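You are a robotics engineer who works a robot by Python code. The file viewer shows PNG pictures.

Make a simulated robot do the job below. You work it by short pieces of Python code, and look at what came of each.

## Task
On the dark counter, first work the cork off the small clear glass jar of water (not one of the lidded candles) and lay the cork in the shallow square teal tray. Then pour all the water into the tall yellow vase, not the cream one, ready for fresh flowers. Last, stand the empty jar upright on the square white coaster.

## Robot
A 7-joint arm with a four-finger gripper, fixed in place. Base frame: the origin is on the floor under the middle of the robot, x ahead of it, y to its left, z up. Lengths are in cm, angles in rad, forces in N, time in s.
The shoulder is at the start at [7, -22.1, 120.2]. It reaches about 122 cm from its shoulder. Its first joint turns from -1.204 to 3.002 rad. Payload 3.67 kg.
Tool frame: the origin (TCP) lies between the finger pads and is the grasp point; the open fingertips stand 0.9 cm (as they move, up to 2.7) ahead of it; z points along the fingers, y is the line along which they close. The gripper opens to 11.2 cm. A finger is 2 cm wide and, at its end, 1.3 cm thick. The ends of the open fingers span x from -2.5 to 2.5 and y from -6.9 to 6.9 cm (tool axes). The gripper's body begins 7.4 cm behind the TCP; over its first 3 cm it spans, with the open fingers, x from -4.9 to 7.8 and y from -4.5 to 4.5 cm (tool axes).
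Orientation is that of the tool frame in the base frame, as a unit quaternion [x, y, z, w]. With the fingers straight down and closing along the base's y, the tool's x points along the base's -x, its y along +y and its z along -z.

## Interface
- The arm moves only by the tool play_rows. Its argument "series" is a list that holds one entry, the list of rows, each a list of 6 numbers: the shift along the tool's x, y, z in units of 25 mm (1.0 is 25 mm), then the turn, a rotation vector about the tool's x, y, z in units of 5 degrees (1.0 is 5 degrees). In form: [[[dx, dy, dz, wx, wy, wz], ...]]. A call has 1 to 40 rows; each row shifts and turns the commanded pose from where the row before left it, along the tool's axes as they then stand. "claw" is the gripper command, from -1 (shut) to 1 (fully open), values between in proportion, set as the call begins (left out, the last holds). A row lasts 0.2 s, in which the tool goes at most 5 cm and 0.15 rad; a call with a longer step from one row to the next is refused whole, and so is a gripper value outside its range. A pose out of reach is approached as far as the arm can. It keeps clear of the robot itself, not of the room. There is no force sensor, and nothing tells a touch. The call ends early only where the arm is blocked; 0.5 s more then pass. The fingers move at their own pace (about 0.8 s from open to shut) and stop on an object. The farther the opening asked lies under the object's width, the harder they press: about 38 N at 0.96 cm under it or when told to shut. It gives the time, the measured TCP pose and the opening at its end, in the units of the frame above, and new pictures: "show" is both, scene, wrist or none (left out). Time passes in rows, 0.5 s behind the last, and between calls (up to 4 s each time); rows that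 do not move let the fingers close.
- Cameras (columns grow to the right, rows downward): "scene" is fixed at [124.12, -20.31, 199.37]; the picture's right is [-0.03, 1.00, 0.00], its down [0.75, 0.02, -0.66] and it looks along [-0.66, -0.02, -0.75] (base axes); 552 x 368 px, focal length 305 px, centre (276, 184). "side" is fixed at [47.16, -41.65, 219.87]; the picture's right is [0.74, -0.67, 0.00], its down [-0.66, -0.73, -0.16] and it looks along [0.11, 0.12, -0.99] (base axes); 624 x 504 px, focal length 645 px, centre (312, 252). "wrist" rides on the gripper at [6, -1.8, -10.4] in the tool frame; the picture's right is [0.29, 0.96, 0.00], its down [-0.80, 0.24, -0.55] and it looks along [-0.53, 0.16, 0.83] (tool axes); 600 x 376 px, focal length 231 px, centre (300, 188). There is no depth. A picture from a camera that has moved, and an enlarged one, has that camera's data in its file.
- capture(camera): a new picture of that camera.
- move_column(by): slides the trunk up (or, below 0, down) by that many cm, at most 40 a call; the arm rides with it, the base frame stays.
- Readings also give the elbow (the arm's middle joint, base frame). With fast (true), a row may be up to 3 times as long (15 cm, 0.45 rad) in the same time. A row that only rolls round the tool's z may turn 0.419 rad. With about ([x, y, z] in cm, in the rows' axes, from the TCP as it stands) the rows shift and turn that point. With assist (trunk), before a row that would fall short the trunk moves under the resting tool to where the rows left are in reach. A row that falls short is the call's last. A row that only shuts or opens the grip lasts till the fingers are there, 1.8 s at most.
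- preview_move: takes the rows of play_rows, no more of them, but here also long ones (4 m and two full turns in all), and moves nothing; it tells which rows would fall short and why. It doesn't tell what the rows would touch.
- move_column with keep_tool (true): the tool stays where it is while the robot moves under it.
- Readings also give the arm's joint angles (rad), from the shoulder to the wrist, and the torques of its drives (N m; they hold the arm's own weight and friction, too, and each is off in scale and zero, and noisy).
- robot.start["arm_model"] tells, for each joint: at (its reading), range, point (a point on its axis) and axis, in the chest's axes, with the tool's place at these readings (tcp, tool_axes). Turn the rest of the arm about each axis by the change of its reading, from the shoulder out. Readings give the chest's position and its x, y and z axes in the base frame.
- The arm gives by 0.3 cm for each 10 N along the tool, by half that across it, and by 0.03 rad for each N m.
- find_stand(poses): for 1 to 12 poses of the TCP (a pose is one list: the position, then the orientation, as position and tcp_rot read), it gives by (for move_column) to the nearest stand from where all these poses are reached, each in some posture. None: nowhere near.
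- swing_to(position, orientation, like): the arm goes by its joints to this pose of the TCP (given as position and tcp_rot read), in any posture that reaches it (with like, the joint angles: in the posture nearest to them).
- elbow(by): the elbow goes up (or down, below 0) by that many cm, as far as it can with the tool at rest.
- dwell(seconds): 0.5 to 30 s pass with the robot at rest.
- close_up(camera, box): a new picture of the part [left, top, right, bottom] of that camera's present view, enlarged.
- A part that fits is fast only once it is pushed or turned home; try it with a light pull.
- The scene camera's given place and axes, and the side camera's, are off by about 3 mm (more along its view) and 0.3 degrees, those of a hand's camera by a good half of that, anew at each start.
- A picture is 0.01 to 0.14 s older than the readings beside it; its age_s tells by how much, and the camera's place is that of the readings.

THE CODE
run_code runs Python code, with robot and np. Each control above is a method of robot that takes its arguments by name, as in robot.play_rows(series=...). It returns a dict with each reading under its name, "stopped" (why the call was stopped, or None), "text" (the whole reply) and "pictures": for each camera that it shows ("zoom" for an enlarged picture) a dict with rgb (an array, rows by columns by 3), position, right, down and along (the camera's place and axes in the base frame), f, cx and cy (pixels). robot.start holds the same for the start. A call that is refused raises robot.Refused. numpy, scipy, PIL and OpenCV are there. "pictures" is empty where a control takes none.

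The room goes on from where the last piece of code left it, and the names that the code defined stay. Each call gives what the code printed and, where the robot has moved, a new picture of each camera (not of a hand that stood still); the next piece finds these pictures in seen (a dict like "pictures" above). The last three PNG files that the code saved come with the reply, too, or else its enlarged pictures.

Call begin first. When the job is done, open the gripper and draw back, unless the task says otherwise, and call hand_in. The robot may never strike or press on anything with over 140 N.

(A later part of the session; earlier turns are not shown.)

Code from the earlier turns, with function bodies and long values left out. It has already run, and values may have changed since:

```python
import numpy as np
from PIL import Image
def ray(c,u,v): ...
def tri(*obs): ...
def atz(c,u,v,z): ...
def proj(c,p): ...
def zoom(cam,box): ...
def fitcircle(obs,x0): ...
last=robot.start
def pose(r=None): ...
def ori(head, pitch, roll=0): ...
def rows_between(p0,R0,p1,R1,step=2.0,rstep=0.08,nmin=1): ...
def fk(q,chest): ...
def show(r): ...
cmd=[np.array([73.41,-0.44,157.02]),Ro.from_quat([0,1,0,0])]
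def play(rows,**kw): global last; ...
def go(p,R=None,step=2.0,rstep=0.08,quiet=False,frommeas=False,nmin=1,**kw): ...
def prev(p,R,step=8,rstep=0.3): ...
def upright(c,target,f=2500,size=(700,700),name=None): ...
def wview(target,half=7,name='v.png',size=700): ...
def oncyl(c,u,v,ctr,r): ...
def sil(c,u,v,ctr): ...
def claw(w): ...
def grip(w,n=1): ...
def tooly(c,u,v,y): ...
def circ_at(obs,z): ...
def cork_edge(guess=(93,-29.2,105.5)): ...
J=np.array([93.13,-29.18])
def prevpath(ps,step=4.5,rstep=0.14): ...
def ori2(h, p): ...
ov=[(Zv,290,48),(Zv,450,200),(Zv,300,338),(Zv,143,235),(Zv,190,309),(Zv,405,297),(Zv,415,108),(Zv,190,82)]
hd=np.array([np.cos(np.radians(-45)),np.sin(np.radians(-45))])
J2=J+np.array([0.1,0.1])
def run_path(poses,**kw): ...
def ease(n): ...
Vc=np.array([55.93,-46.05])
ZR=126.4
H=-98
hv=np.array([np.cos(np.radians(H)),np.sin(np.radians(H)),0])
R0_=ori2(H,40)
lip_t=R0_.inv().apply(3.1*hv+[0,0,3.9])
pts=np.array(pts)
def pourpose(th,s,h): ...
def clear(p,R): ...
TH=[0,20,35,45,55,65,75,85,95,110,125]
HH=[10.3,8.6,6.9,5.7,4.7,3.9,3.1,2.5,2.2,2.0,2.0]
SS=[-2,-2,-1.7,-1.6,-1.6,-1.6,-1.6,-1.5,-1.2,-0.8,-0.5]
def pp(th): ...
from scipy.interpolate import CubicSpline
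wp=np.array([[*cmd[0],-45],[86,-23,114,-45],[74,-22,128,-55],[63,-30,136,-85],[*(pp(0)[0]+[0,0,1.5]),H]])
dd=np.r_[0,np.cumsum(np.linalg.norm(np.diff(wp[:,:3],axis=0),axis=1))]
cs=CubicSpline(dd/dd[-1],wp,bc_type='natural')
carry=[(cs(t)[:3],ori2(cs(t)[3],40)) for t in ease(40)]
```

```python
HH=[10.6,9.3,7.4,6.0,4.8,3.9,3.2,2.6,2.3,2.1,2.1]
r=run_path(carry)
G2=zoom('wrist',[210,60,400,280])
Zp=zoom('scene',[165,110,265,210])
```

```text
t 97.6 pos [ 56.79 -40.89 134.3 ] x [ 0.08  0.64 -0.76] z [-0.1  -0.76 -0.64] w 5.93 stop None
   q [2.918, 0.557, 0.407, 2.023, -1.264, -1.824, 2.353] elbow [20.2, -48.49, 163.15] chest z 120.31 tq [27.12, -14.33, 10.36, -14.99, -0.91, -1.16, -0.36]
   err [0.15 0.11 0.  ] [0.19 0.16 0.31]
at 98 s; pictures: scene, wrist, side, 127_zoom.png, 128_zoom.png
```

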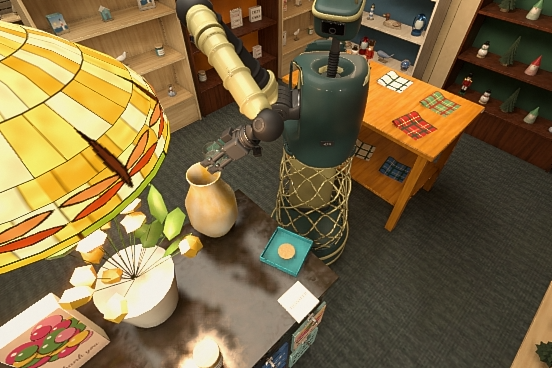

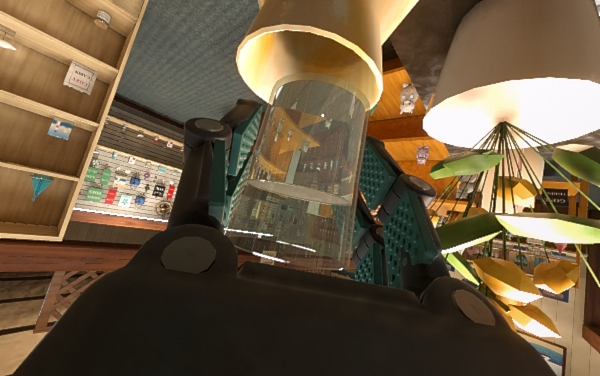

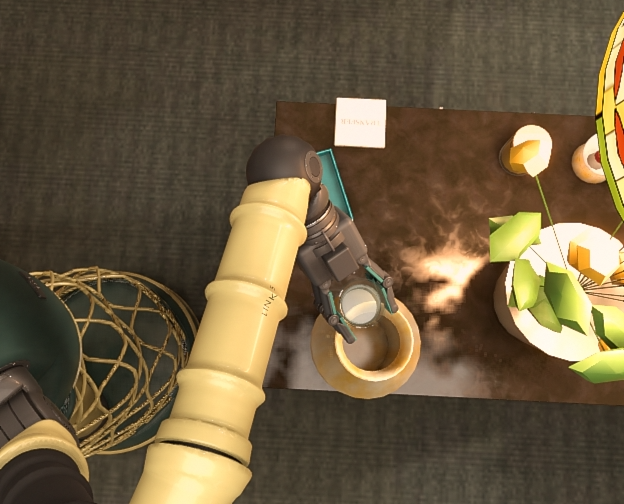

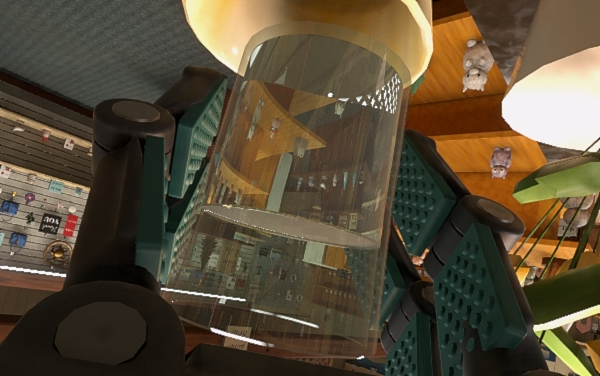

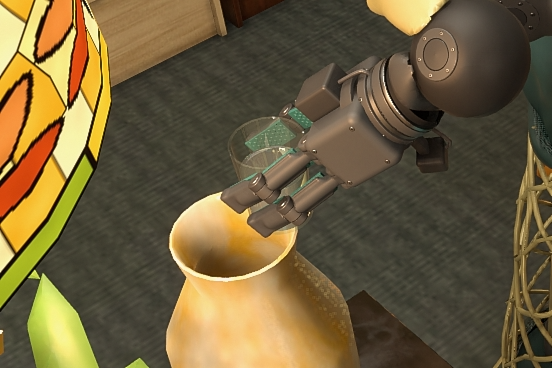

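```python
Wv=seen['wrist']
print(fitcircle(ov+[(Wv,237,57),(Wv,250,35),(Wv,290,25),(Wv,330,31),(Wv,365,52),(Wv,383,82)],[56,-46,126.5,5.6]))
pth=[]
for t in ease(22):
    p,R=pp(36*t);pth.append((p+[0,0,1.2*(1-t)],R))
r=run_path(pth)
G3=zoom('wrist',[210,60,400,280])
Zp=zoom('scene',[165,120,255,200]);Zq=zoom('side',[310,270,430,390])
```

```text
(array([ 55.97, -46.24, 125.93,   5.75]), np.float64(0.2714732042790464))
t 102.1 pos [ 57.07 -39.52 132.33] x [ 0.13  0.96 -0.24] z [-0.04 -0.24 -0.97] w 5.93 stop None
   q [2.953, 0.831, 0.494, 1.95, -0.995, -1.663, 2.318] elbow [16.92, -59.35, 155.08] chest z 120.2 tq [25.01, -22.74, 14.23, -13.74, -0.26, -0.47, -0.33]
   err [0.24 0.1  0.  ] [-0.06  0.4  -0.06]
at 102 s; pictures: scene, wrist, side, 131_zoom.png, 132_zoom.png, 133_zoom.png
```

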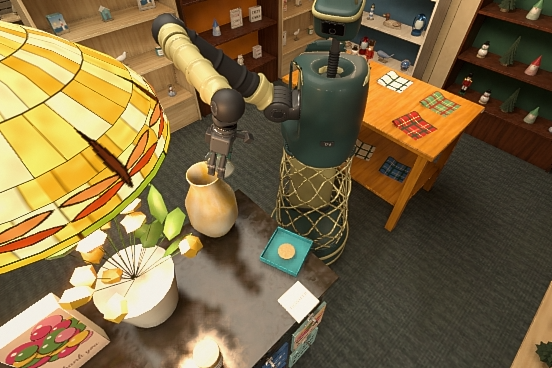

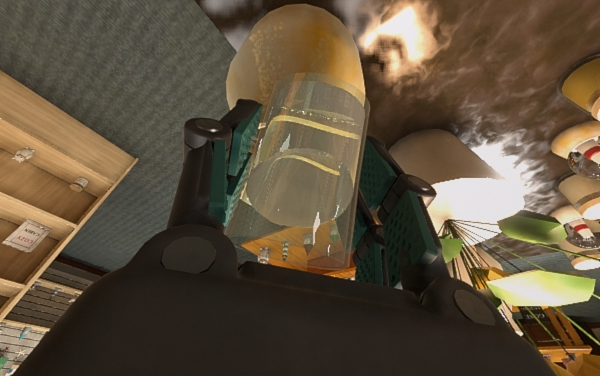

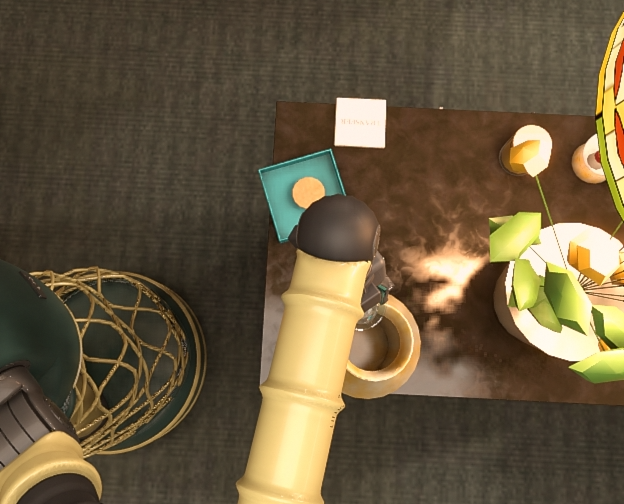

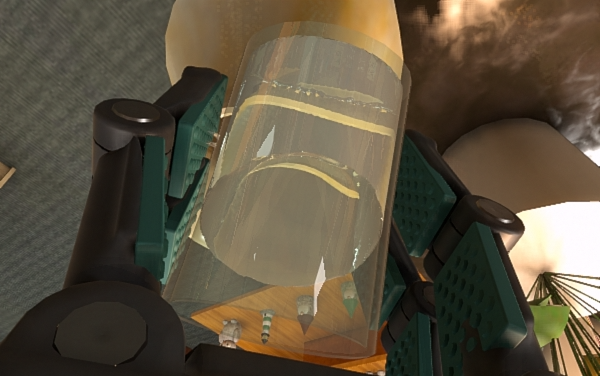

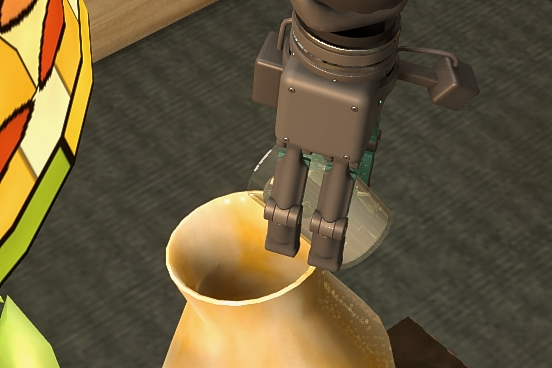

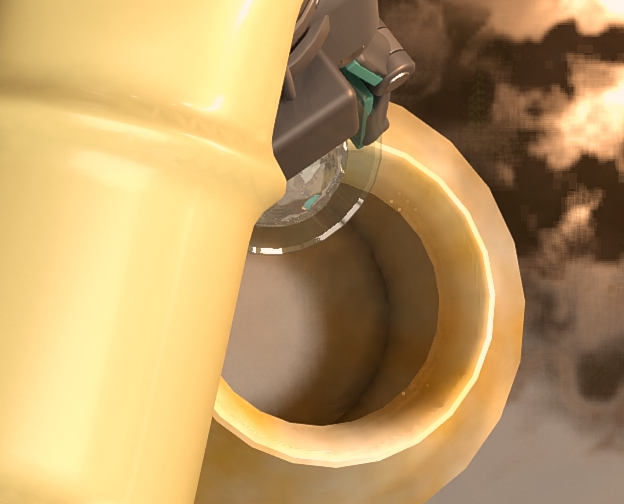

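```python
print('lip',atz(Zq,333,232,133.5), 'vase ctr by same camera (55.5,-45.81)')
Vc=np.array([55.85,-46.2]);ZR=126.25
ths=np.r_[36.4,37.3,38.5,np.linspace(40,92,37)]
r=run_path([pp(t) for t in ths])
G4=zoom('wrist',[210,60,400,280])
Zp=zoom('scene',[160,120,250,200])
```

```text
lip [ 56.37 -43.98 133.5 ] vase ctr by same camera (55.5,-45.81)
t 111.3 pos [ 56.66 -41.02 131.97] x [0.1  0.74 0.67] z [ 0.09  0.66 -0.74] w 5.93 stop None
   q [2.634, 1.415, 0.984, 1.89, -0.703, -1.496, 2.295] elbow [14.06, -73.09, 129.02] chest z 120.33 tq [22.25, -31.06, 17.66, -5.61, 1.2, 0.72, -0.35]
   err [0.1  0.15 0.1 ] [-0.04  0.06 -0.06]
at 111 s; pictures: scene, wrist, side, 136_zoom.png, 137_zoom.png
```

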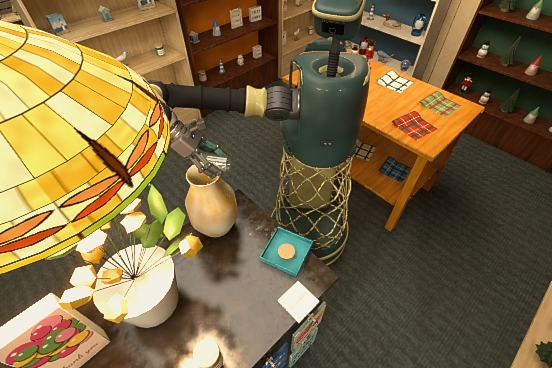

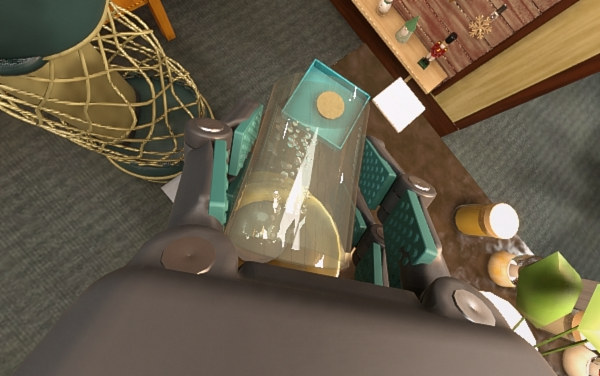

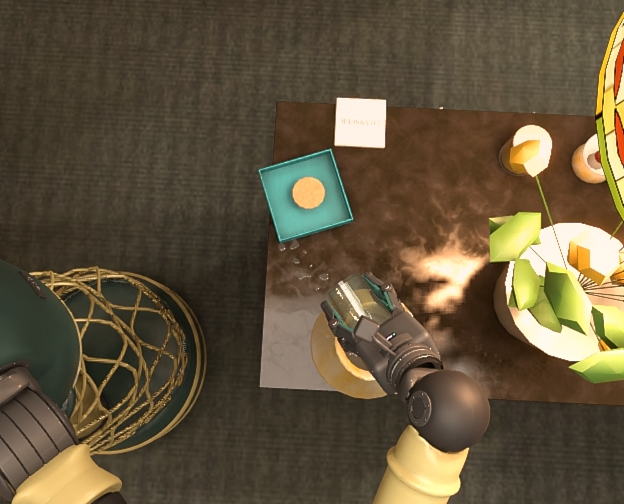

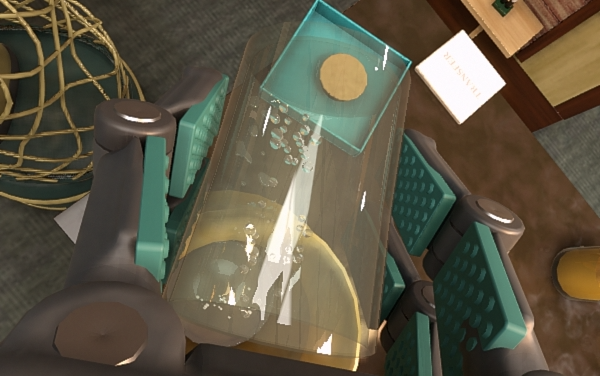

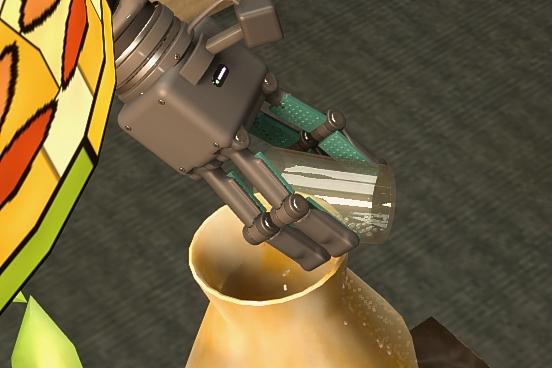

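```python
r=run_path([pp(t) for t in np.linspace(94,125,14)])
last=robot.dwell(seconds=3)
Zd=zoom('side',[255,215,365,315]);Zd2=zoom('scene',[195,180,285,270])
G5=zoom('wrist',[210,60,400,280])
```

```text
t 116.3 pos [ 56.31 -44.02 133.25] x [0.04 0.26 0.96] z [ 0.13  0.96 -0.26] w 5.93 stop None
   q [2.583, 1.593, 0.955, 1.855, -0.326, -1.299, 2.073] elbow [9.92, -73.99, 120.85] chest z 120.33 tq [19.84, -32.28, 18.44, -2.22, 1.82, 0.84, -0.39]
   err [0.19 0.28 0.12] [-0.2   0.12  0.01]
at 119 s; pictures: scene, wrist, side, 141_zoom.png, 142_zoom.png, 143_zoom.png
```

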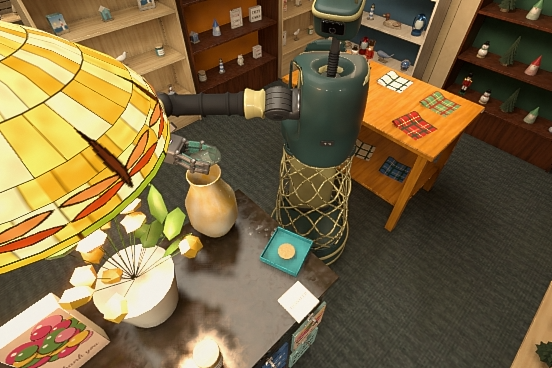

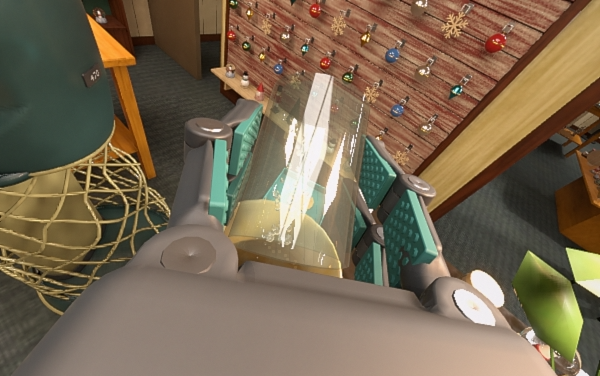

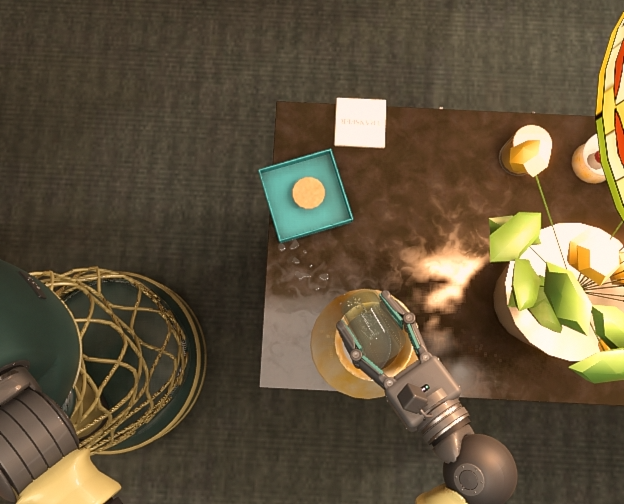

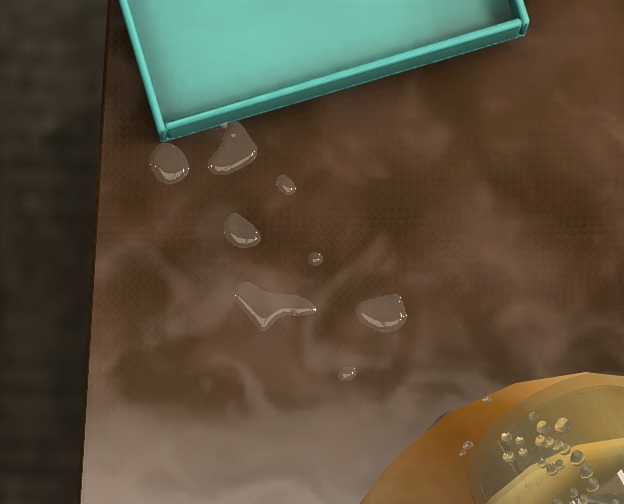

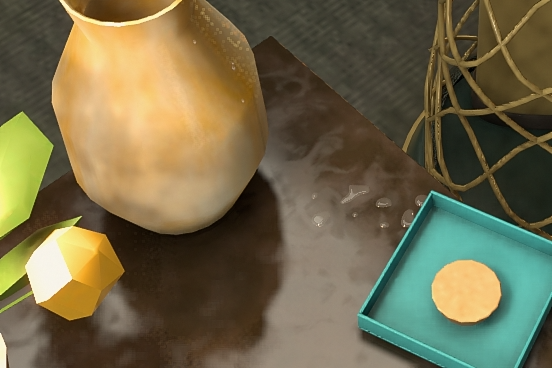

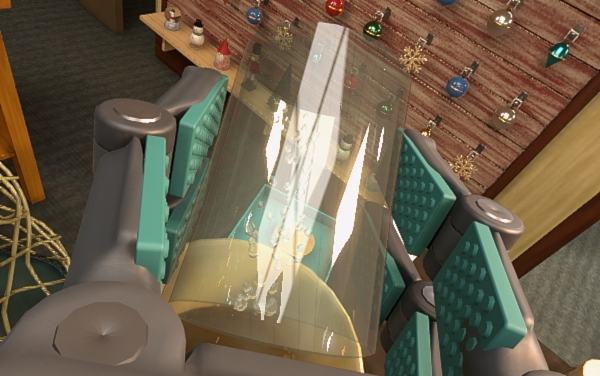

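```python
for th,h in [(125,2.1),(135,3),(145,4.5)]: print(th,np.round(clear(*pourpose(th,0,h)),2))
pth=[pourpose(125+15*t,-0.5+0.8*t,2.1+1.6*t) for t in ease(12)]
print([round(clear(*c)[0],1) for c in pth])
run_path(pth,preview=True)
r=run_path(pth)
last=robot.dwell(seconds=6)
Zd=zoom('side',[320,280,420,380]);Zd2=zoom('scene',[165,125,245,195])
G6=zoom('wrist',[210,60,400,280])
```

```text
125 [3.88 2.08]
135 [4.1  2.98]
145 [4.32 3.37]
[np.float64(3.9), np.float64(3.9), np.float64(4.1), np.float64(4.2), np.float64(4.2), np.float64(4.2), np.float64(4.3), np.float64(4.3), np.float64(4.3), np.float64(4.3), np.float64(4.3), np.float64(4.3)]
every row is in reach
t 121.8 pos [ 55.83 -46.26 134.92] x [0.01 0.   1.  ] z [ 0.14  0.99 -0.  ] w 5.93 stop None
   q [2.574, 1.646, 0.923, 1.84, -0.105, -1.236, 1.962] elbow [8.41, -74.47, 118.38] chest z 120.43 tq [18.34, -33.87, 18.65, -0.59, 2.07, 0.71, -0.38]
   err [ 0.    0.11 -0.01] [-0.08  0.47  0.09]
at 128 s; pictures: scene, wrist, side, 148_zoom.png, 149_zoom.png, 150_zoom.png
```

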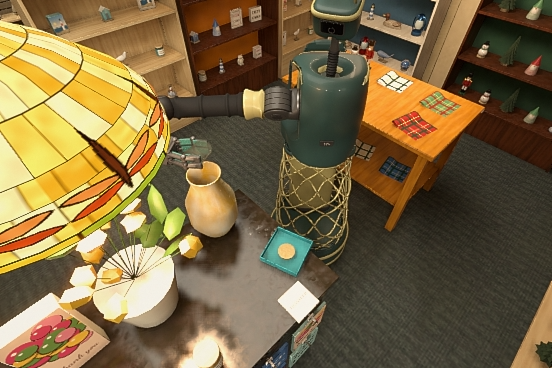

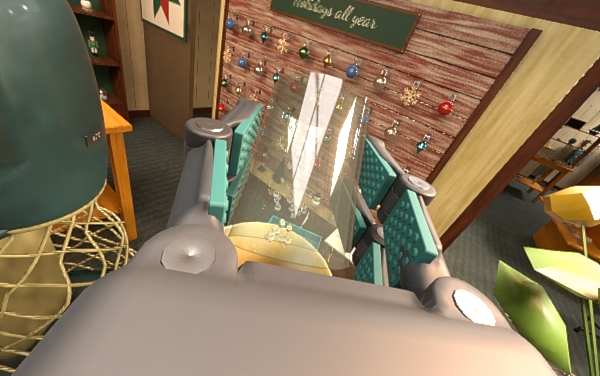

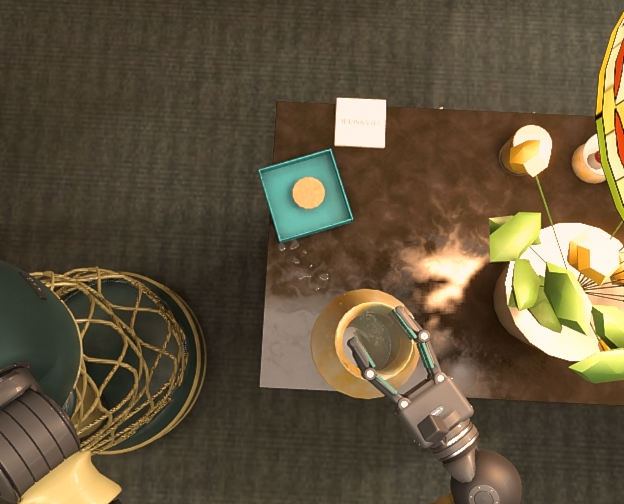

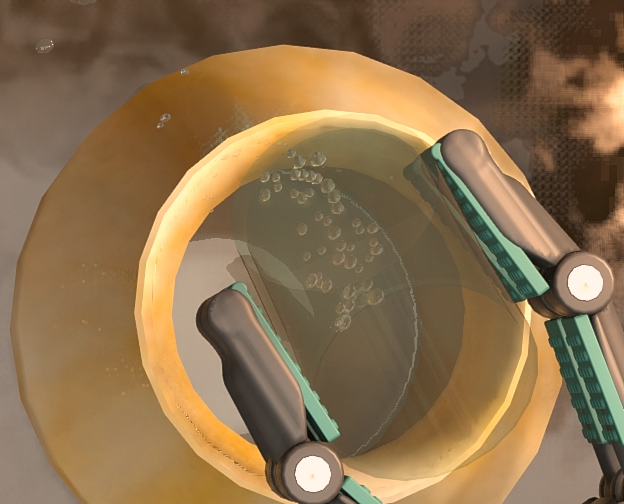

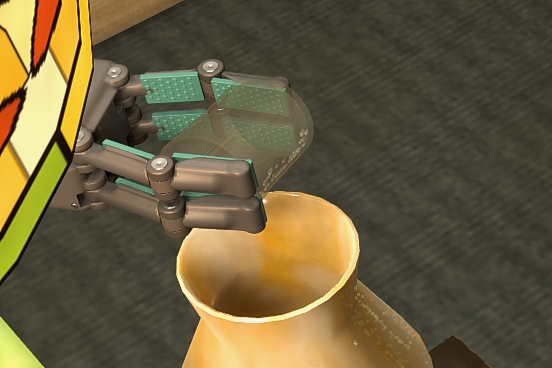

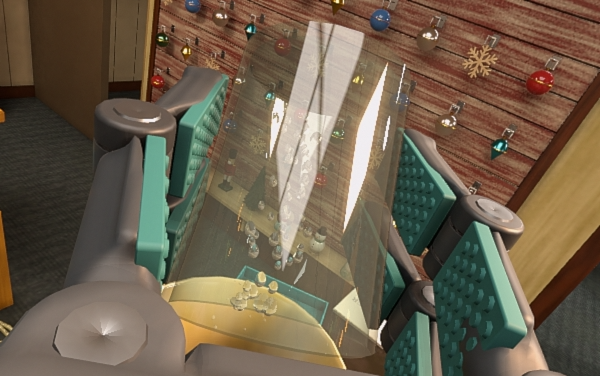

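```python
pth=[]
for t in ease(40):
    th=140*(1-t)
    s=np.interp(th,TH+[140],SS+[0.3]);h=np.interp(th,TH+[140],HH+[3.7])+min(1.5,t*10)
    pth.append(pourpose(th,s,h))
print(min(clear(*c)[0] for c in pth))
run_path(pth,preview=True)
r=run_path(pth)
K=np.array([86.0,-13.75])
wp=np.array([[*cmd[0],H],[63,-30,136,-85],[74,-20,126,-55],[82,-15,114,-45],[*K,106,-45]])
dd=np.r_[0,np.cumsum(np.linalg.norm(np.diff(wp[:,:3],axis=0),axis=1))];cs=CubicSpline(dd/dd[-1],wp,bc_type='natural')
carry=[(cs(t)[:3],ori2(cs(t)[3],40)) for t in ease(34)]
print(min(clear(*c)[0] for c in carry))
r=run_path(carry)
Zd=zoom('side',[320,290,420,390]);Zd2=zoom('scene',[262,265,340,335]);G7=zoom('wrist',[210,60,400,280])
```

```text
2.7792535070688347
every row is in reach
t 136.7 pos [ 56.76 -40.97 134.6 ] x [ 0.09  0.63 -0.77] z [-0.11 -0.76 -0.64] w 5.93 stop None
   q [2.887, 0.613, 0.466, 2.019, -1.295, -1.894, 2.372] elbow [21.23, -50.64, 161.5] chest z 120.14 tq [26.4, -15.61, 11.29, -14.06, -0.92, -1.15, -0.44]
   err [0.2  0.18 0.15] [-0.14  0.16 -0.12]
4.002455815465777
t 143.6 pos [ 86.07 -13.68 105.86] x [-0.46  0.45 -0.77] z [ 0.54 -0.54 -0.64] w 5.93 stop None
   q [2.215, 0.232, 0.675, 1.74, -1.808, -1.267, 2.208] elbow [49.74, -32.15, 148.65] chest z 120.09 tq [49.11, 0.81, 11.93, -11.66, -1.02, -0.86, -0.47]
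   err [ 0.07  0.07 -0.14] [-0.08  0.12  0.18]
at 144 s; pictures: scene, wrist, side, 155_zoom.png, 156_zoom.png, 157_zoom.png
```

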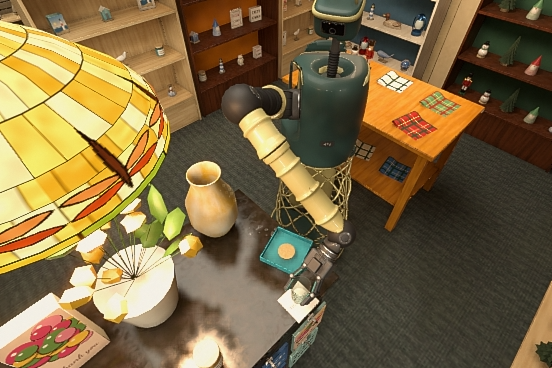

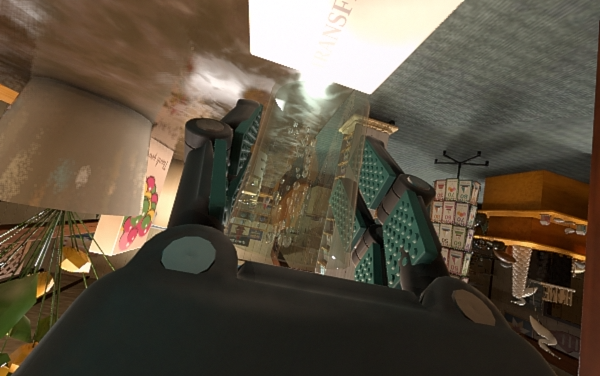

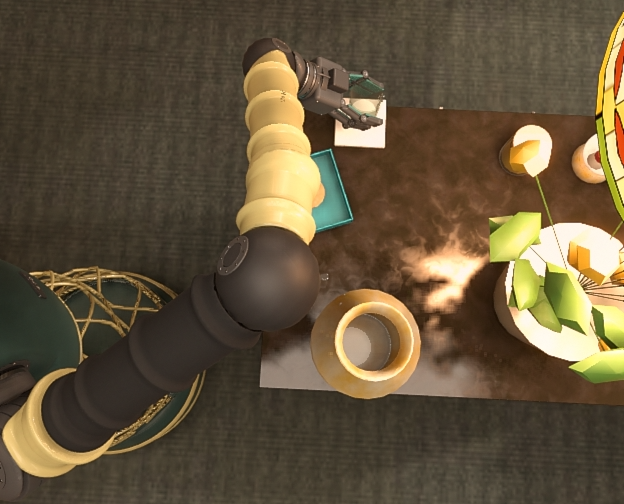

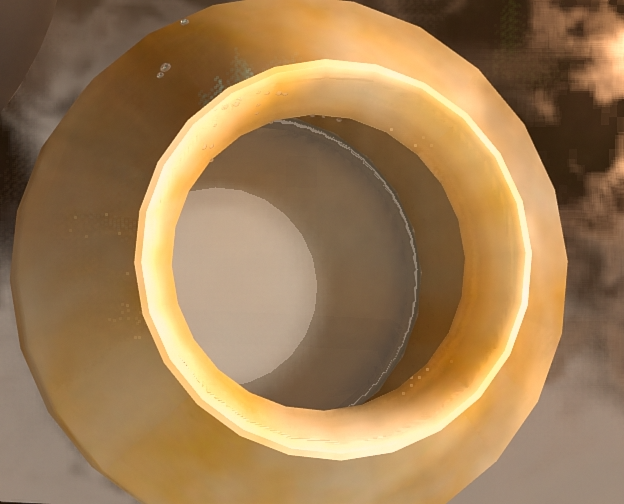

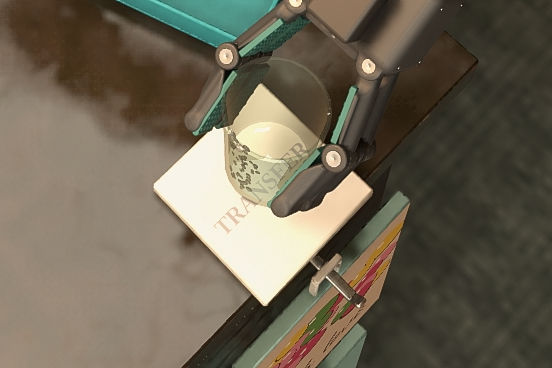

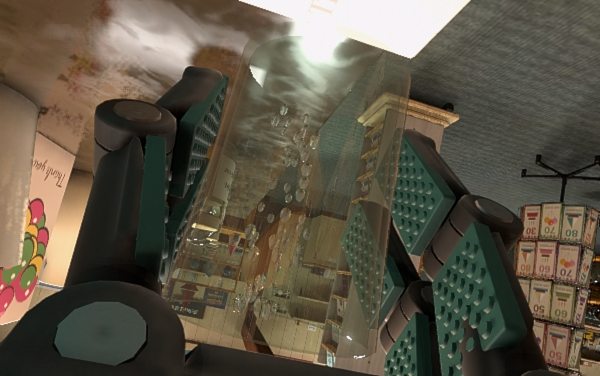

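```python
print(atz(seen['wrist'],251,54,96.95),atz(seen['wrist'],371,94,96.95))
r=go([*K,102.2],step=0.6)
base=r['joint torques'][0]
for z in np.arange(101.9,100.6,-0.15):
    r=go([*K,z],quiet=True);print(round(z,2),r['position'],r['joint torques'])
    if r['joint torques'][0]<base-2.5: break
Zd2=zoom('scene',[262,265,340,335]);G7=zoom('wrist',[190,20,420,280])
```

```text
[ 86.13 -20.69  96.95] [ 92.99 -13.68  96.95]
t 145.4 pos [ 85.99 -13.72 102.  ] x [-0.46  0.45 -0.77] z [ 0.54 -0.54 -0.64] w 5.93 stop None
   q [2.168, 0.216, 0.654, 1.738, -1.845, -1.251, 2.258] elbow [50.8, -31.39, 146.43] chest z 120.1 tq [51.05, 1.52, 11.03, -10.66, -0.9, -0.98, -0.41]
   err [-0.01  0.03 -0.2 ] [-0.08  0.12  0.18]
   err [ 0.08  0.07 -0.11] [-0.08  0.12  0.18]
101.9 [86.08, -13.68, 101.79] [50.49, 1.46, 11.27, -11.32, -0.98, -0.9, -0.42]
   err [ 0.16  0.09 -0.25] [-0.08  0.12  0.18]
101.75 [86.16, -13.66, 101.5] [51.19, 0.85, 11.19, -10.7, -0.96, -1.03, -0.36]
   err [ 0.16 -0.08 -0.3 ] [-0.08  0.12  0.18]
101.6 [86.16, -13.83, 101.3] [50.65, 0.48, 11.45, -11.06, -0.87, -1.12, -0.39]
   err [ 0.14  0.02 -0.08] [-0.08  0.12  0.18]
101.45 [86.14, -13.73, 101.37] [50.76, 0.18, 11.4, -10.69, -0.91, -1.08, -0.4]
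   err [ 0.16 -0.07 -0.17] [-0.09  0.24  0.02]
101.3 [86.16, -13.82, 101.13] [50.52, 0.87, 11.72, -10.45, -0.63, -0.9, -0.34]
   err [ 0.16 -0.07 -0.03] [-0.09  0.24  0.02]
101.15 [86.16, -13.82, 101.12] [47.34, 0.18, 10.61, -9.38, -0.39, -0.67, -0.31]
at 148 s; pictures: scene, wrist, side, 166_zoom.png, 167_zoom.png
```

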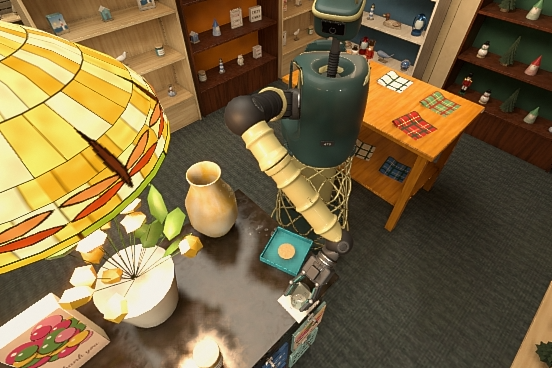

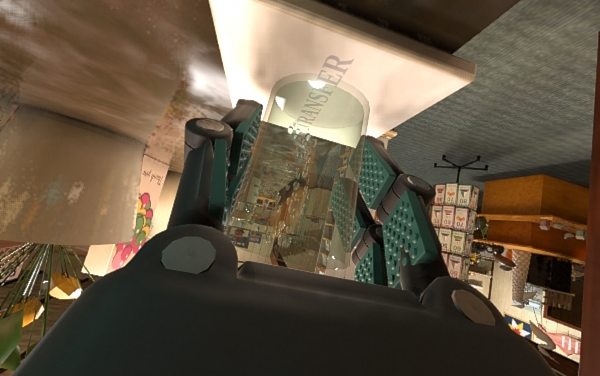

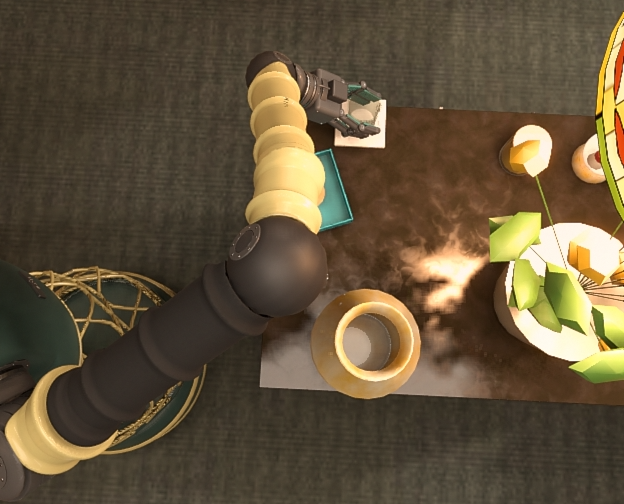

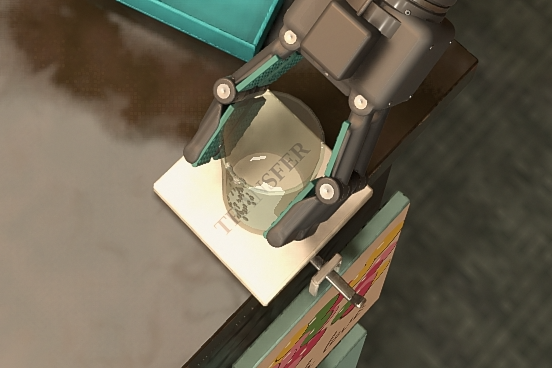

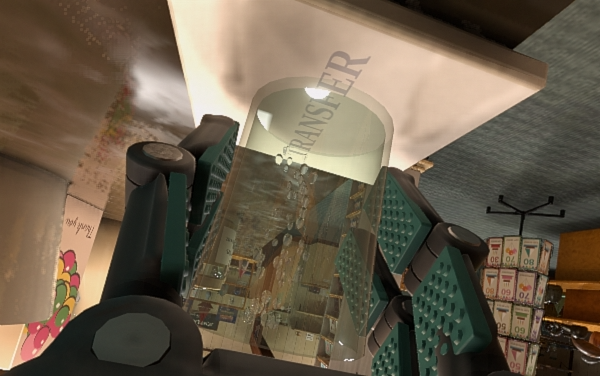

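```python
r=go([*K,101.25],quiet=True)
grip(6.6,3)
grip(9.5,3)
r=go([*(K-7*hd),107],step=0.8)
V4=wview([*K,100.5],half=8,name='v4.png')
r=go([76,-6,125],ori2(-35,50),step=2,claw=1)
r=go([66,2,145],ori2(-15,75),step=2.5)
last=robot.dwell(seconds=2)
Zf=zoom('side',[245,80,480,410]);Image.fromarray(Zf['rgb']).save('f1.png')
Zf2=zoom('scene',[170,150,350,368]);Image.fromarray(Zf2['rgb']).save('f2.png')
```

```text
err [ 0.16 -0.07 -0.13] [0.01 0.2  0.07]
width 6.59
width 9.52
t 153.7 pos [ 81.25  -8.82 106.88] x [-0.46  0.45 -0.76] z [ 0.54 -0.54 -0.64] w 9.52 stop None
   q [2.243, 0.187, 0.73, 1.822, -1.765, -1.33, 2.286] elbow [49.46, -29.46, 150.14] chest z 120.33 tq [46.24, 1.95, 11.34, -11.57, -0.73, -1.02, -0.45]
   err [ 0.2  -0.02 -0.12] [0.01 0.2  0.07]
t 156.2 pos [ 76.31  -5.83 124.77] x [-0.63  0.44 -0.65] z [ 0.53 -0.38 -0.76] w 11.18 stop None
   q [2.454, 0.326, 0.92, 1.845, -1.503, -1.354, 1.906] elbow [40.56, -36.18, 157.52] chest z 120.05 tq [40.8, 0.22, 12.65, -14.12, -0.97, -0.52, -0.32]
   err [ 0.31  0.17 -0.23] [-0.45  0.   -0.23]
t 158.6 pos [ 66.27   2.16 144.82] x [-0.93  0.25 -0.26] z [ 0.25 -0.08 -0.96] w 11.18 stop None
   q [2.515, 0.368, 1.25, 1.588, -0.97, -1.599, 1.353] elbow [37.29, -37.48, 159.77] chest z 120.05 tq [36.65, 1.24, 12.99, -15.04, -0.29, 0.07, -0.31]
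   err [ 0.27  0.16 -0.18] [-0.48 -0.12 -0.01]
at 161 s; pictures: scene, wrist, side, v4.png, f1.png, f2.png
```

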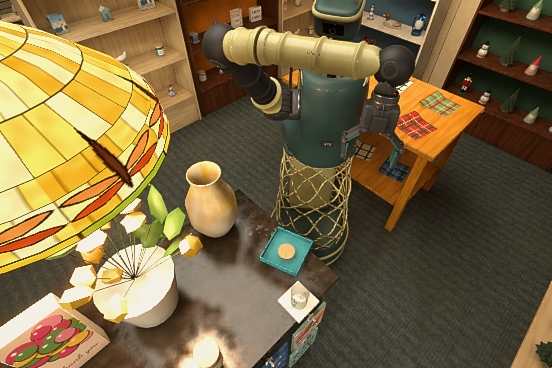

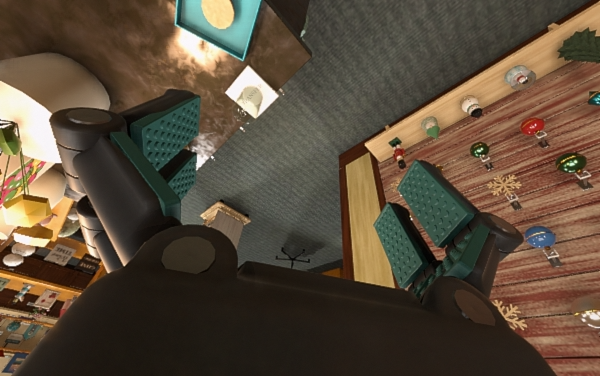

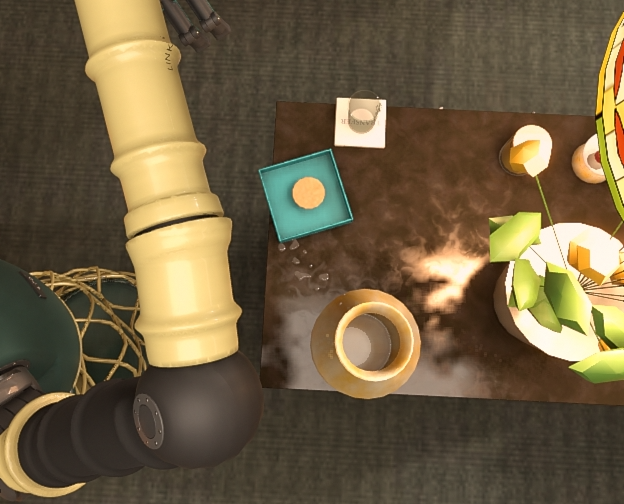

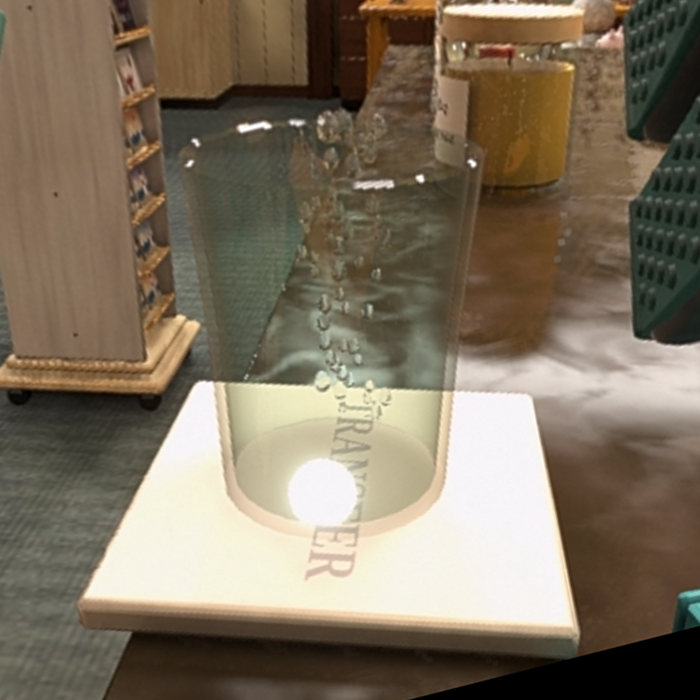

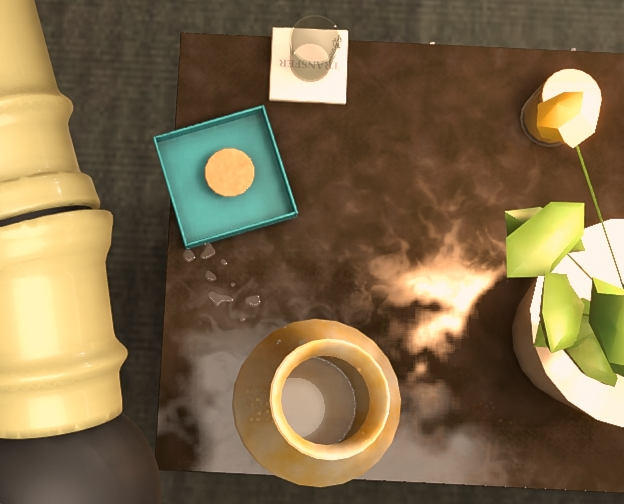

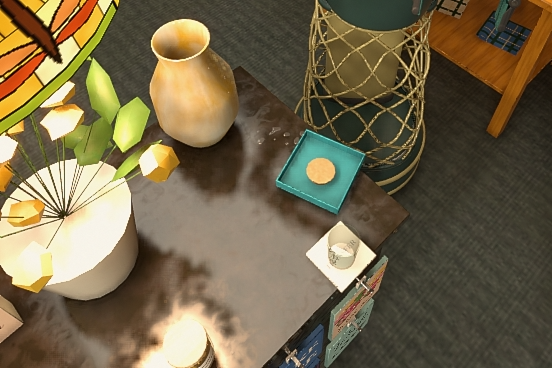

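Request:
hand_in()

```text
Handed in.
```

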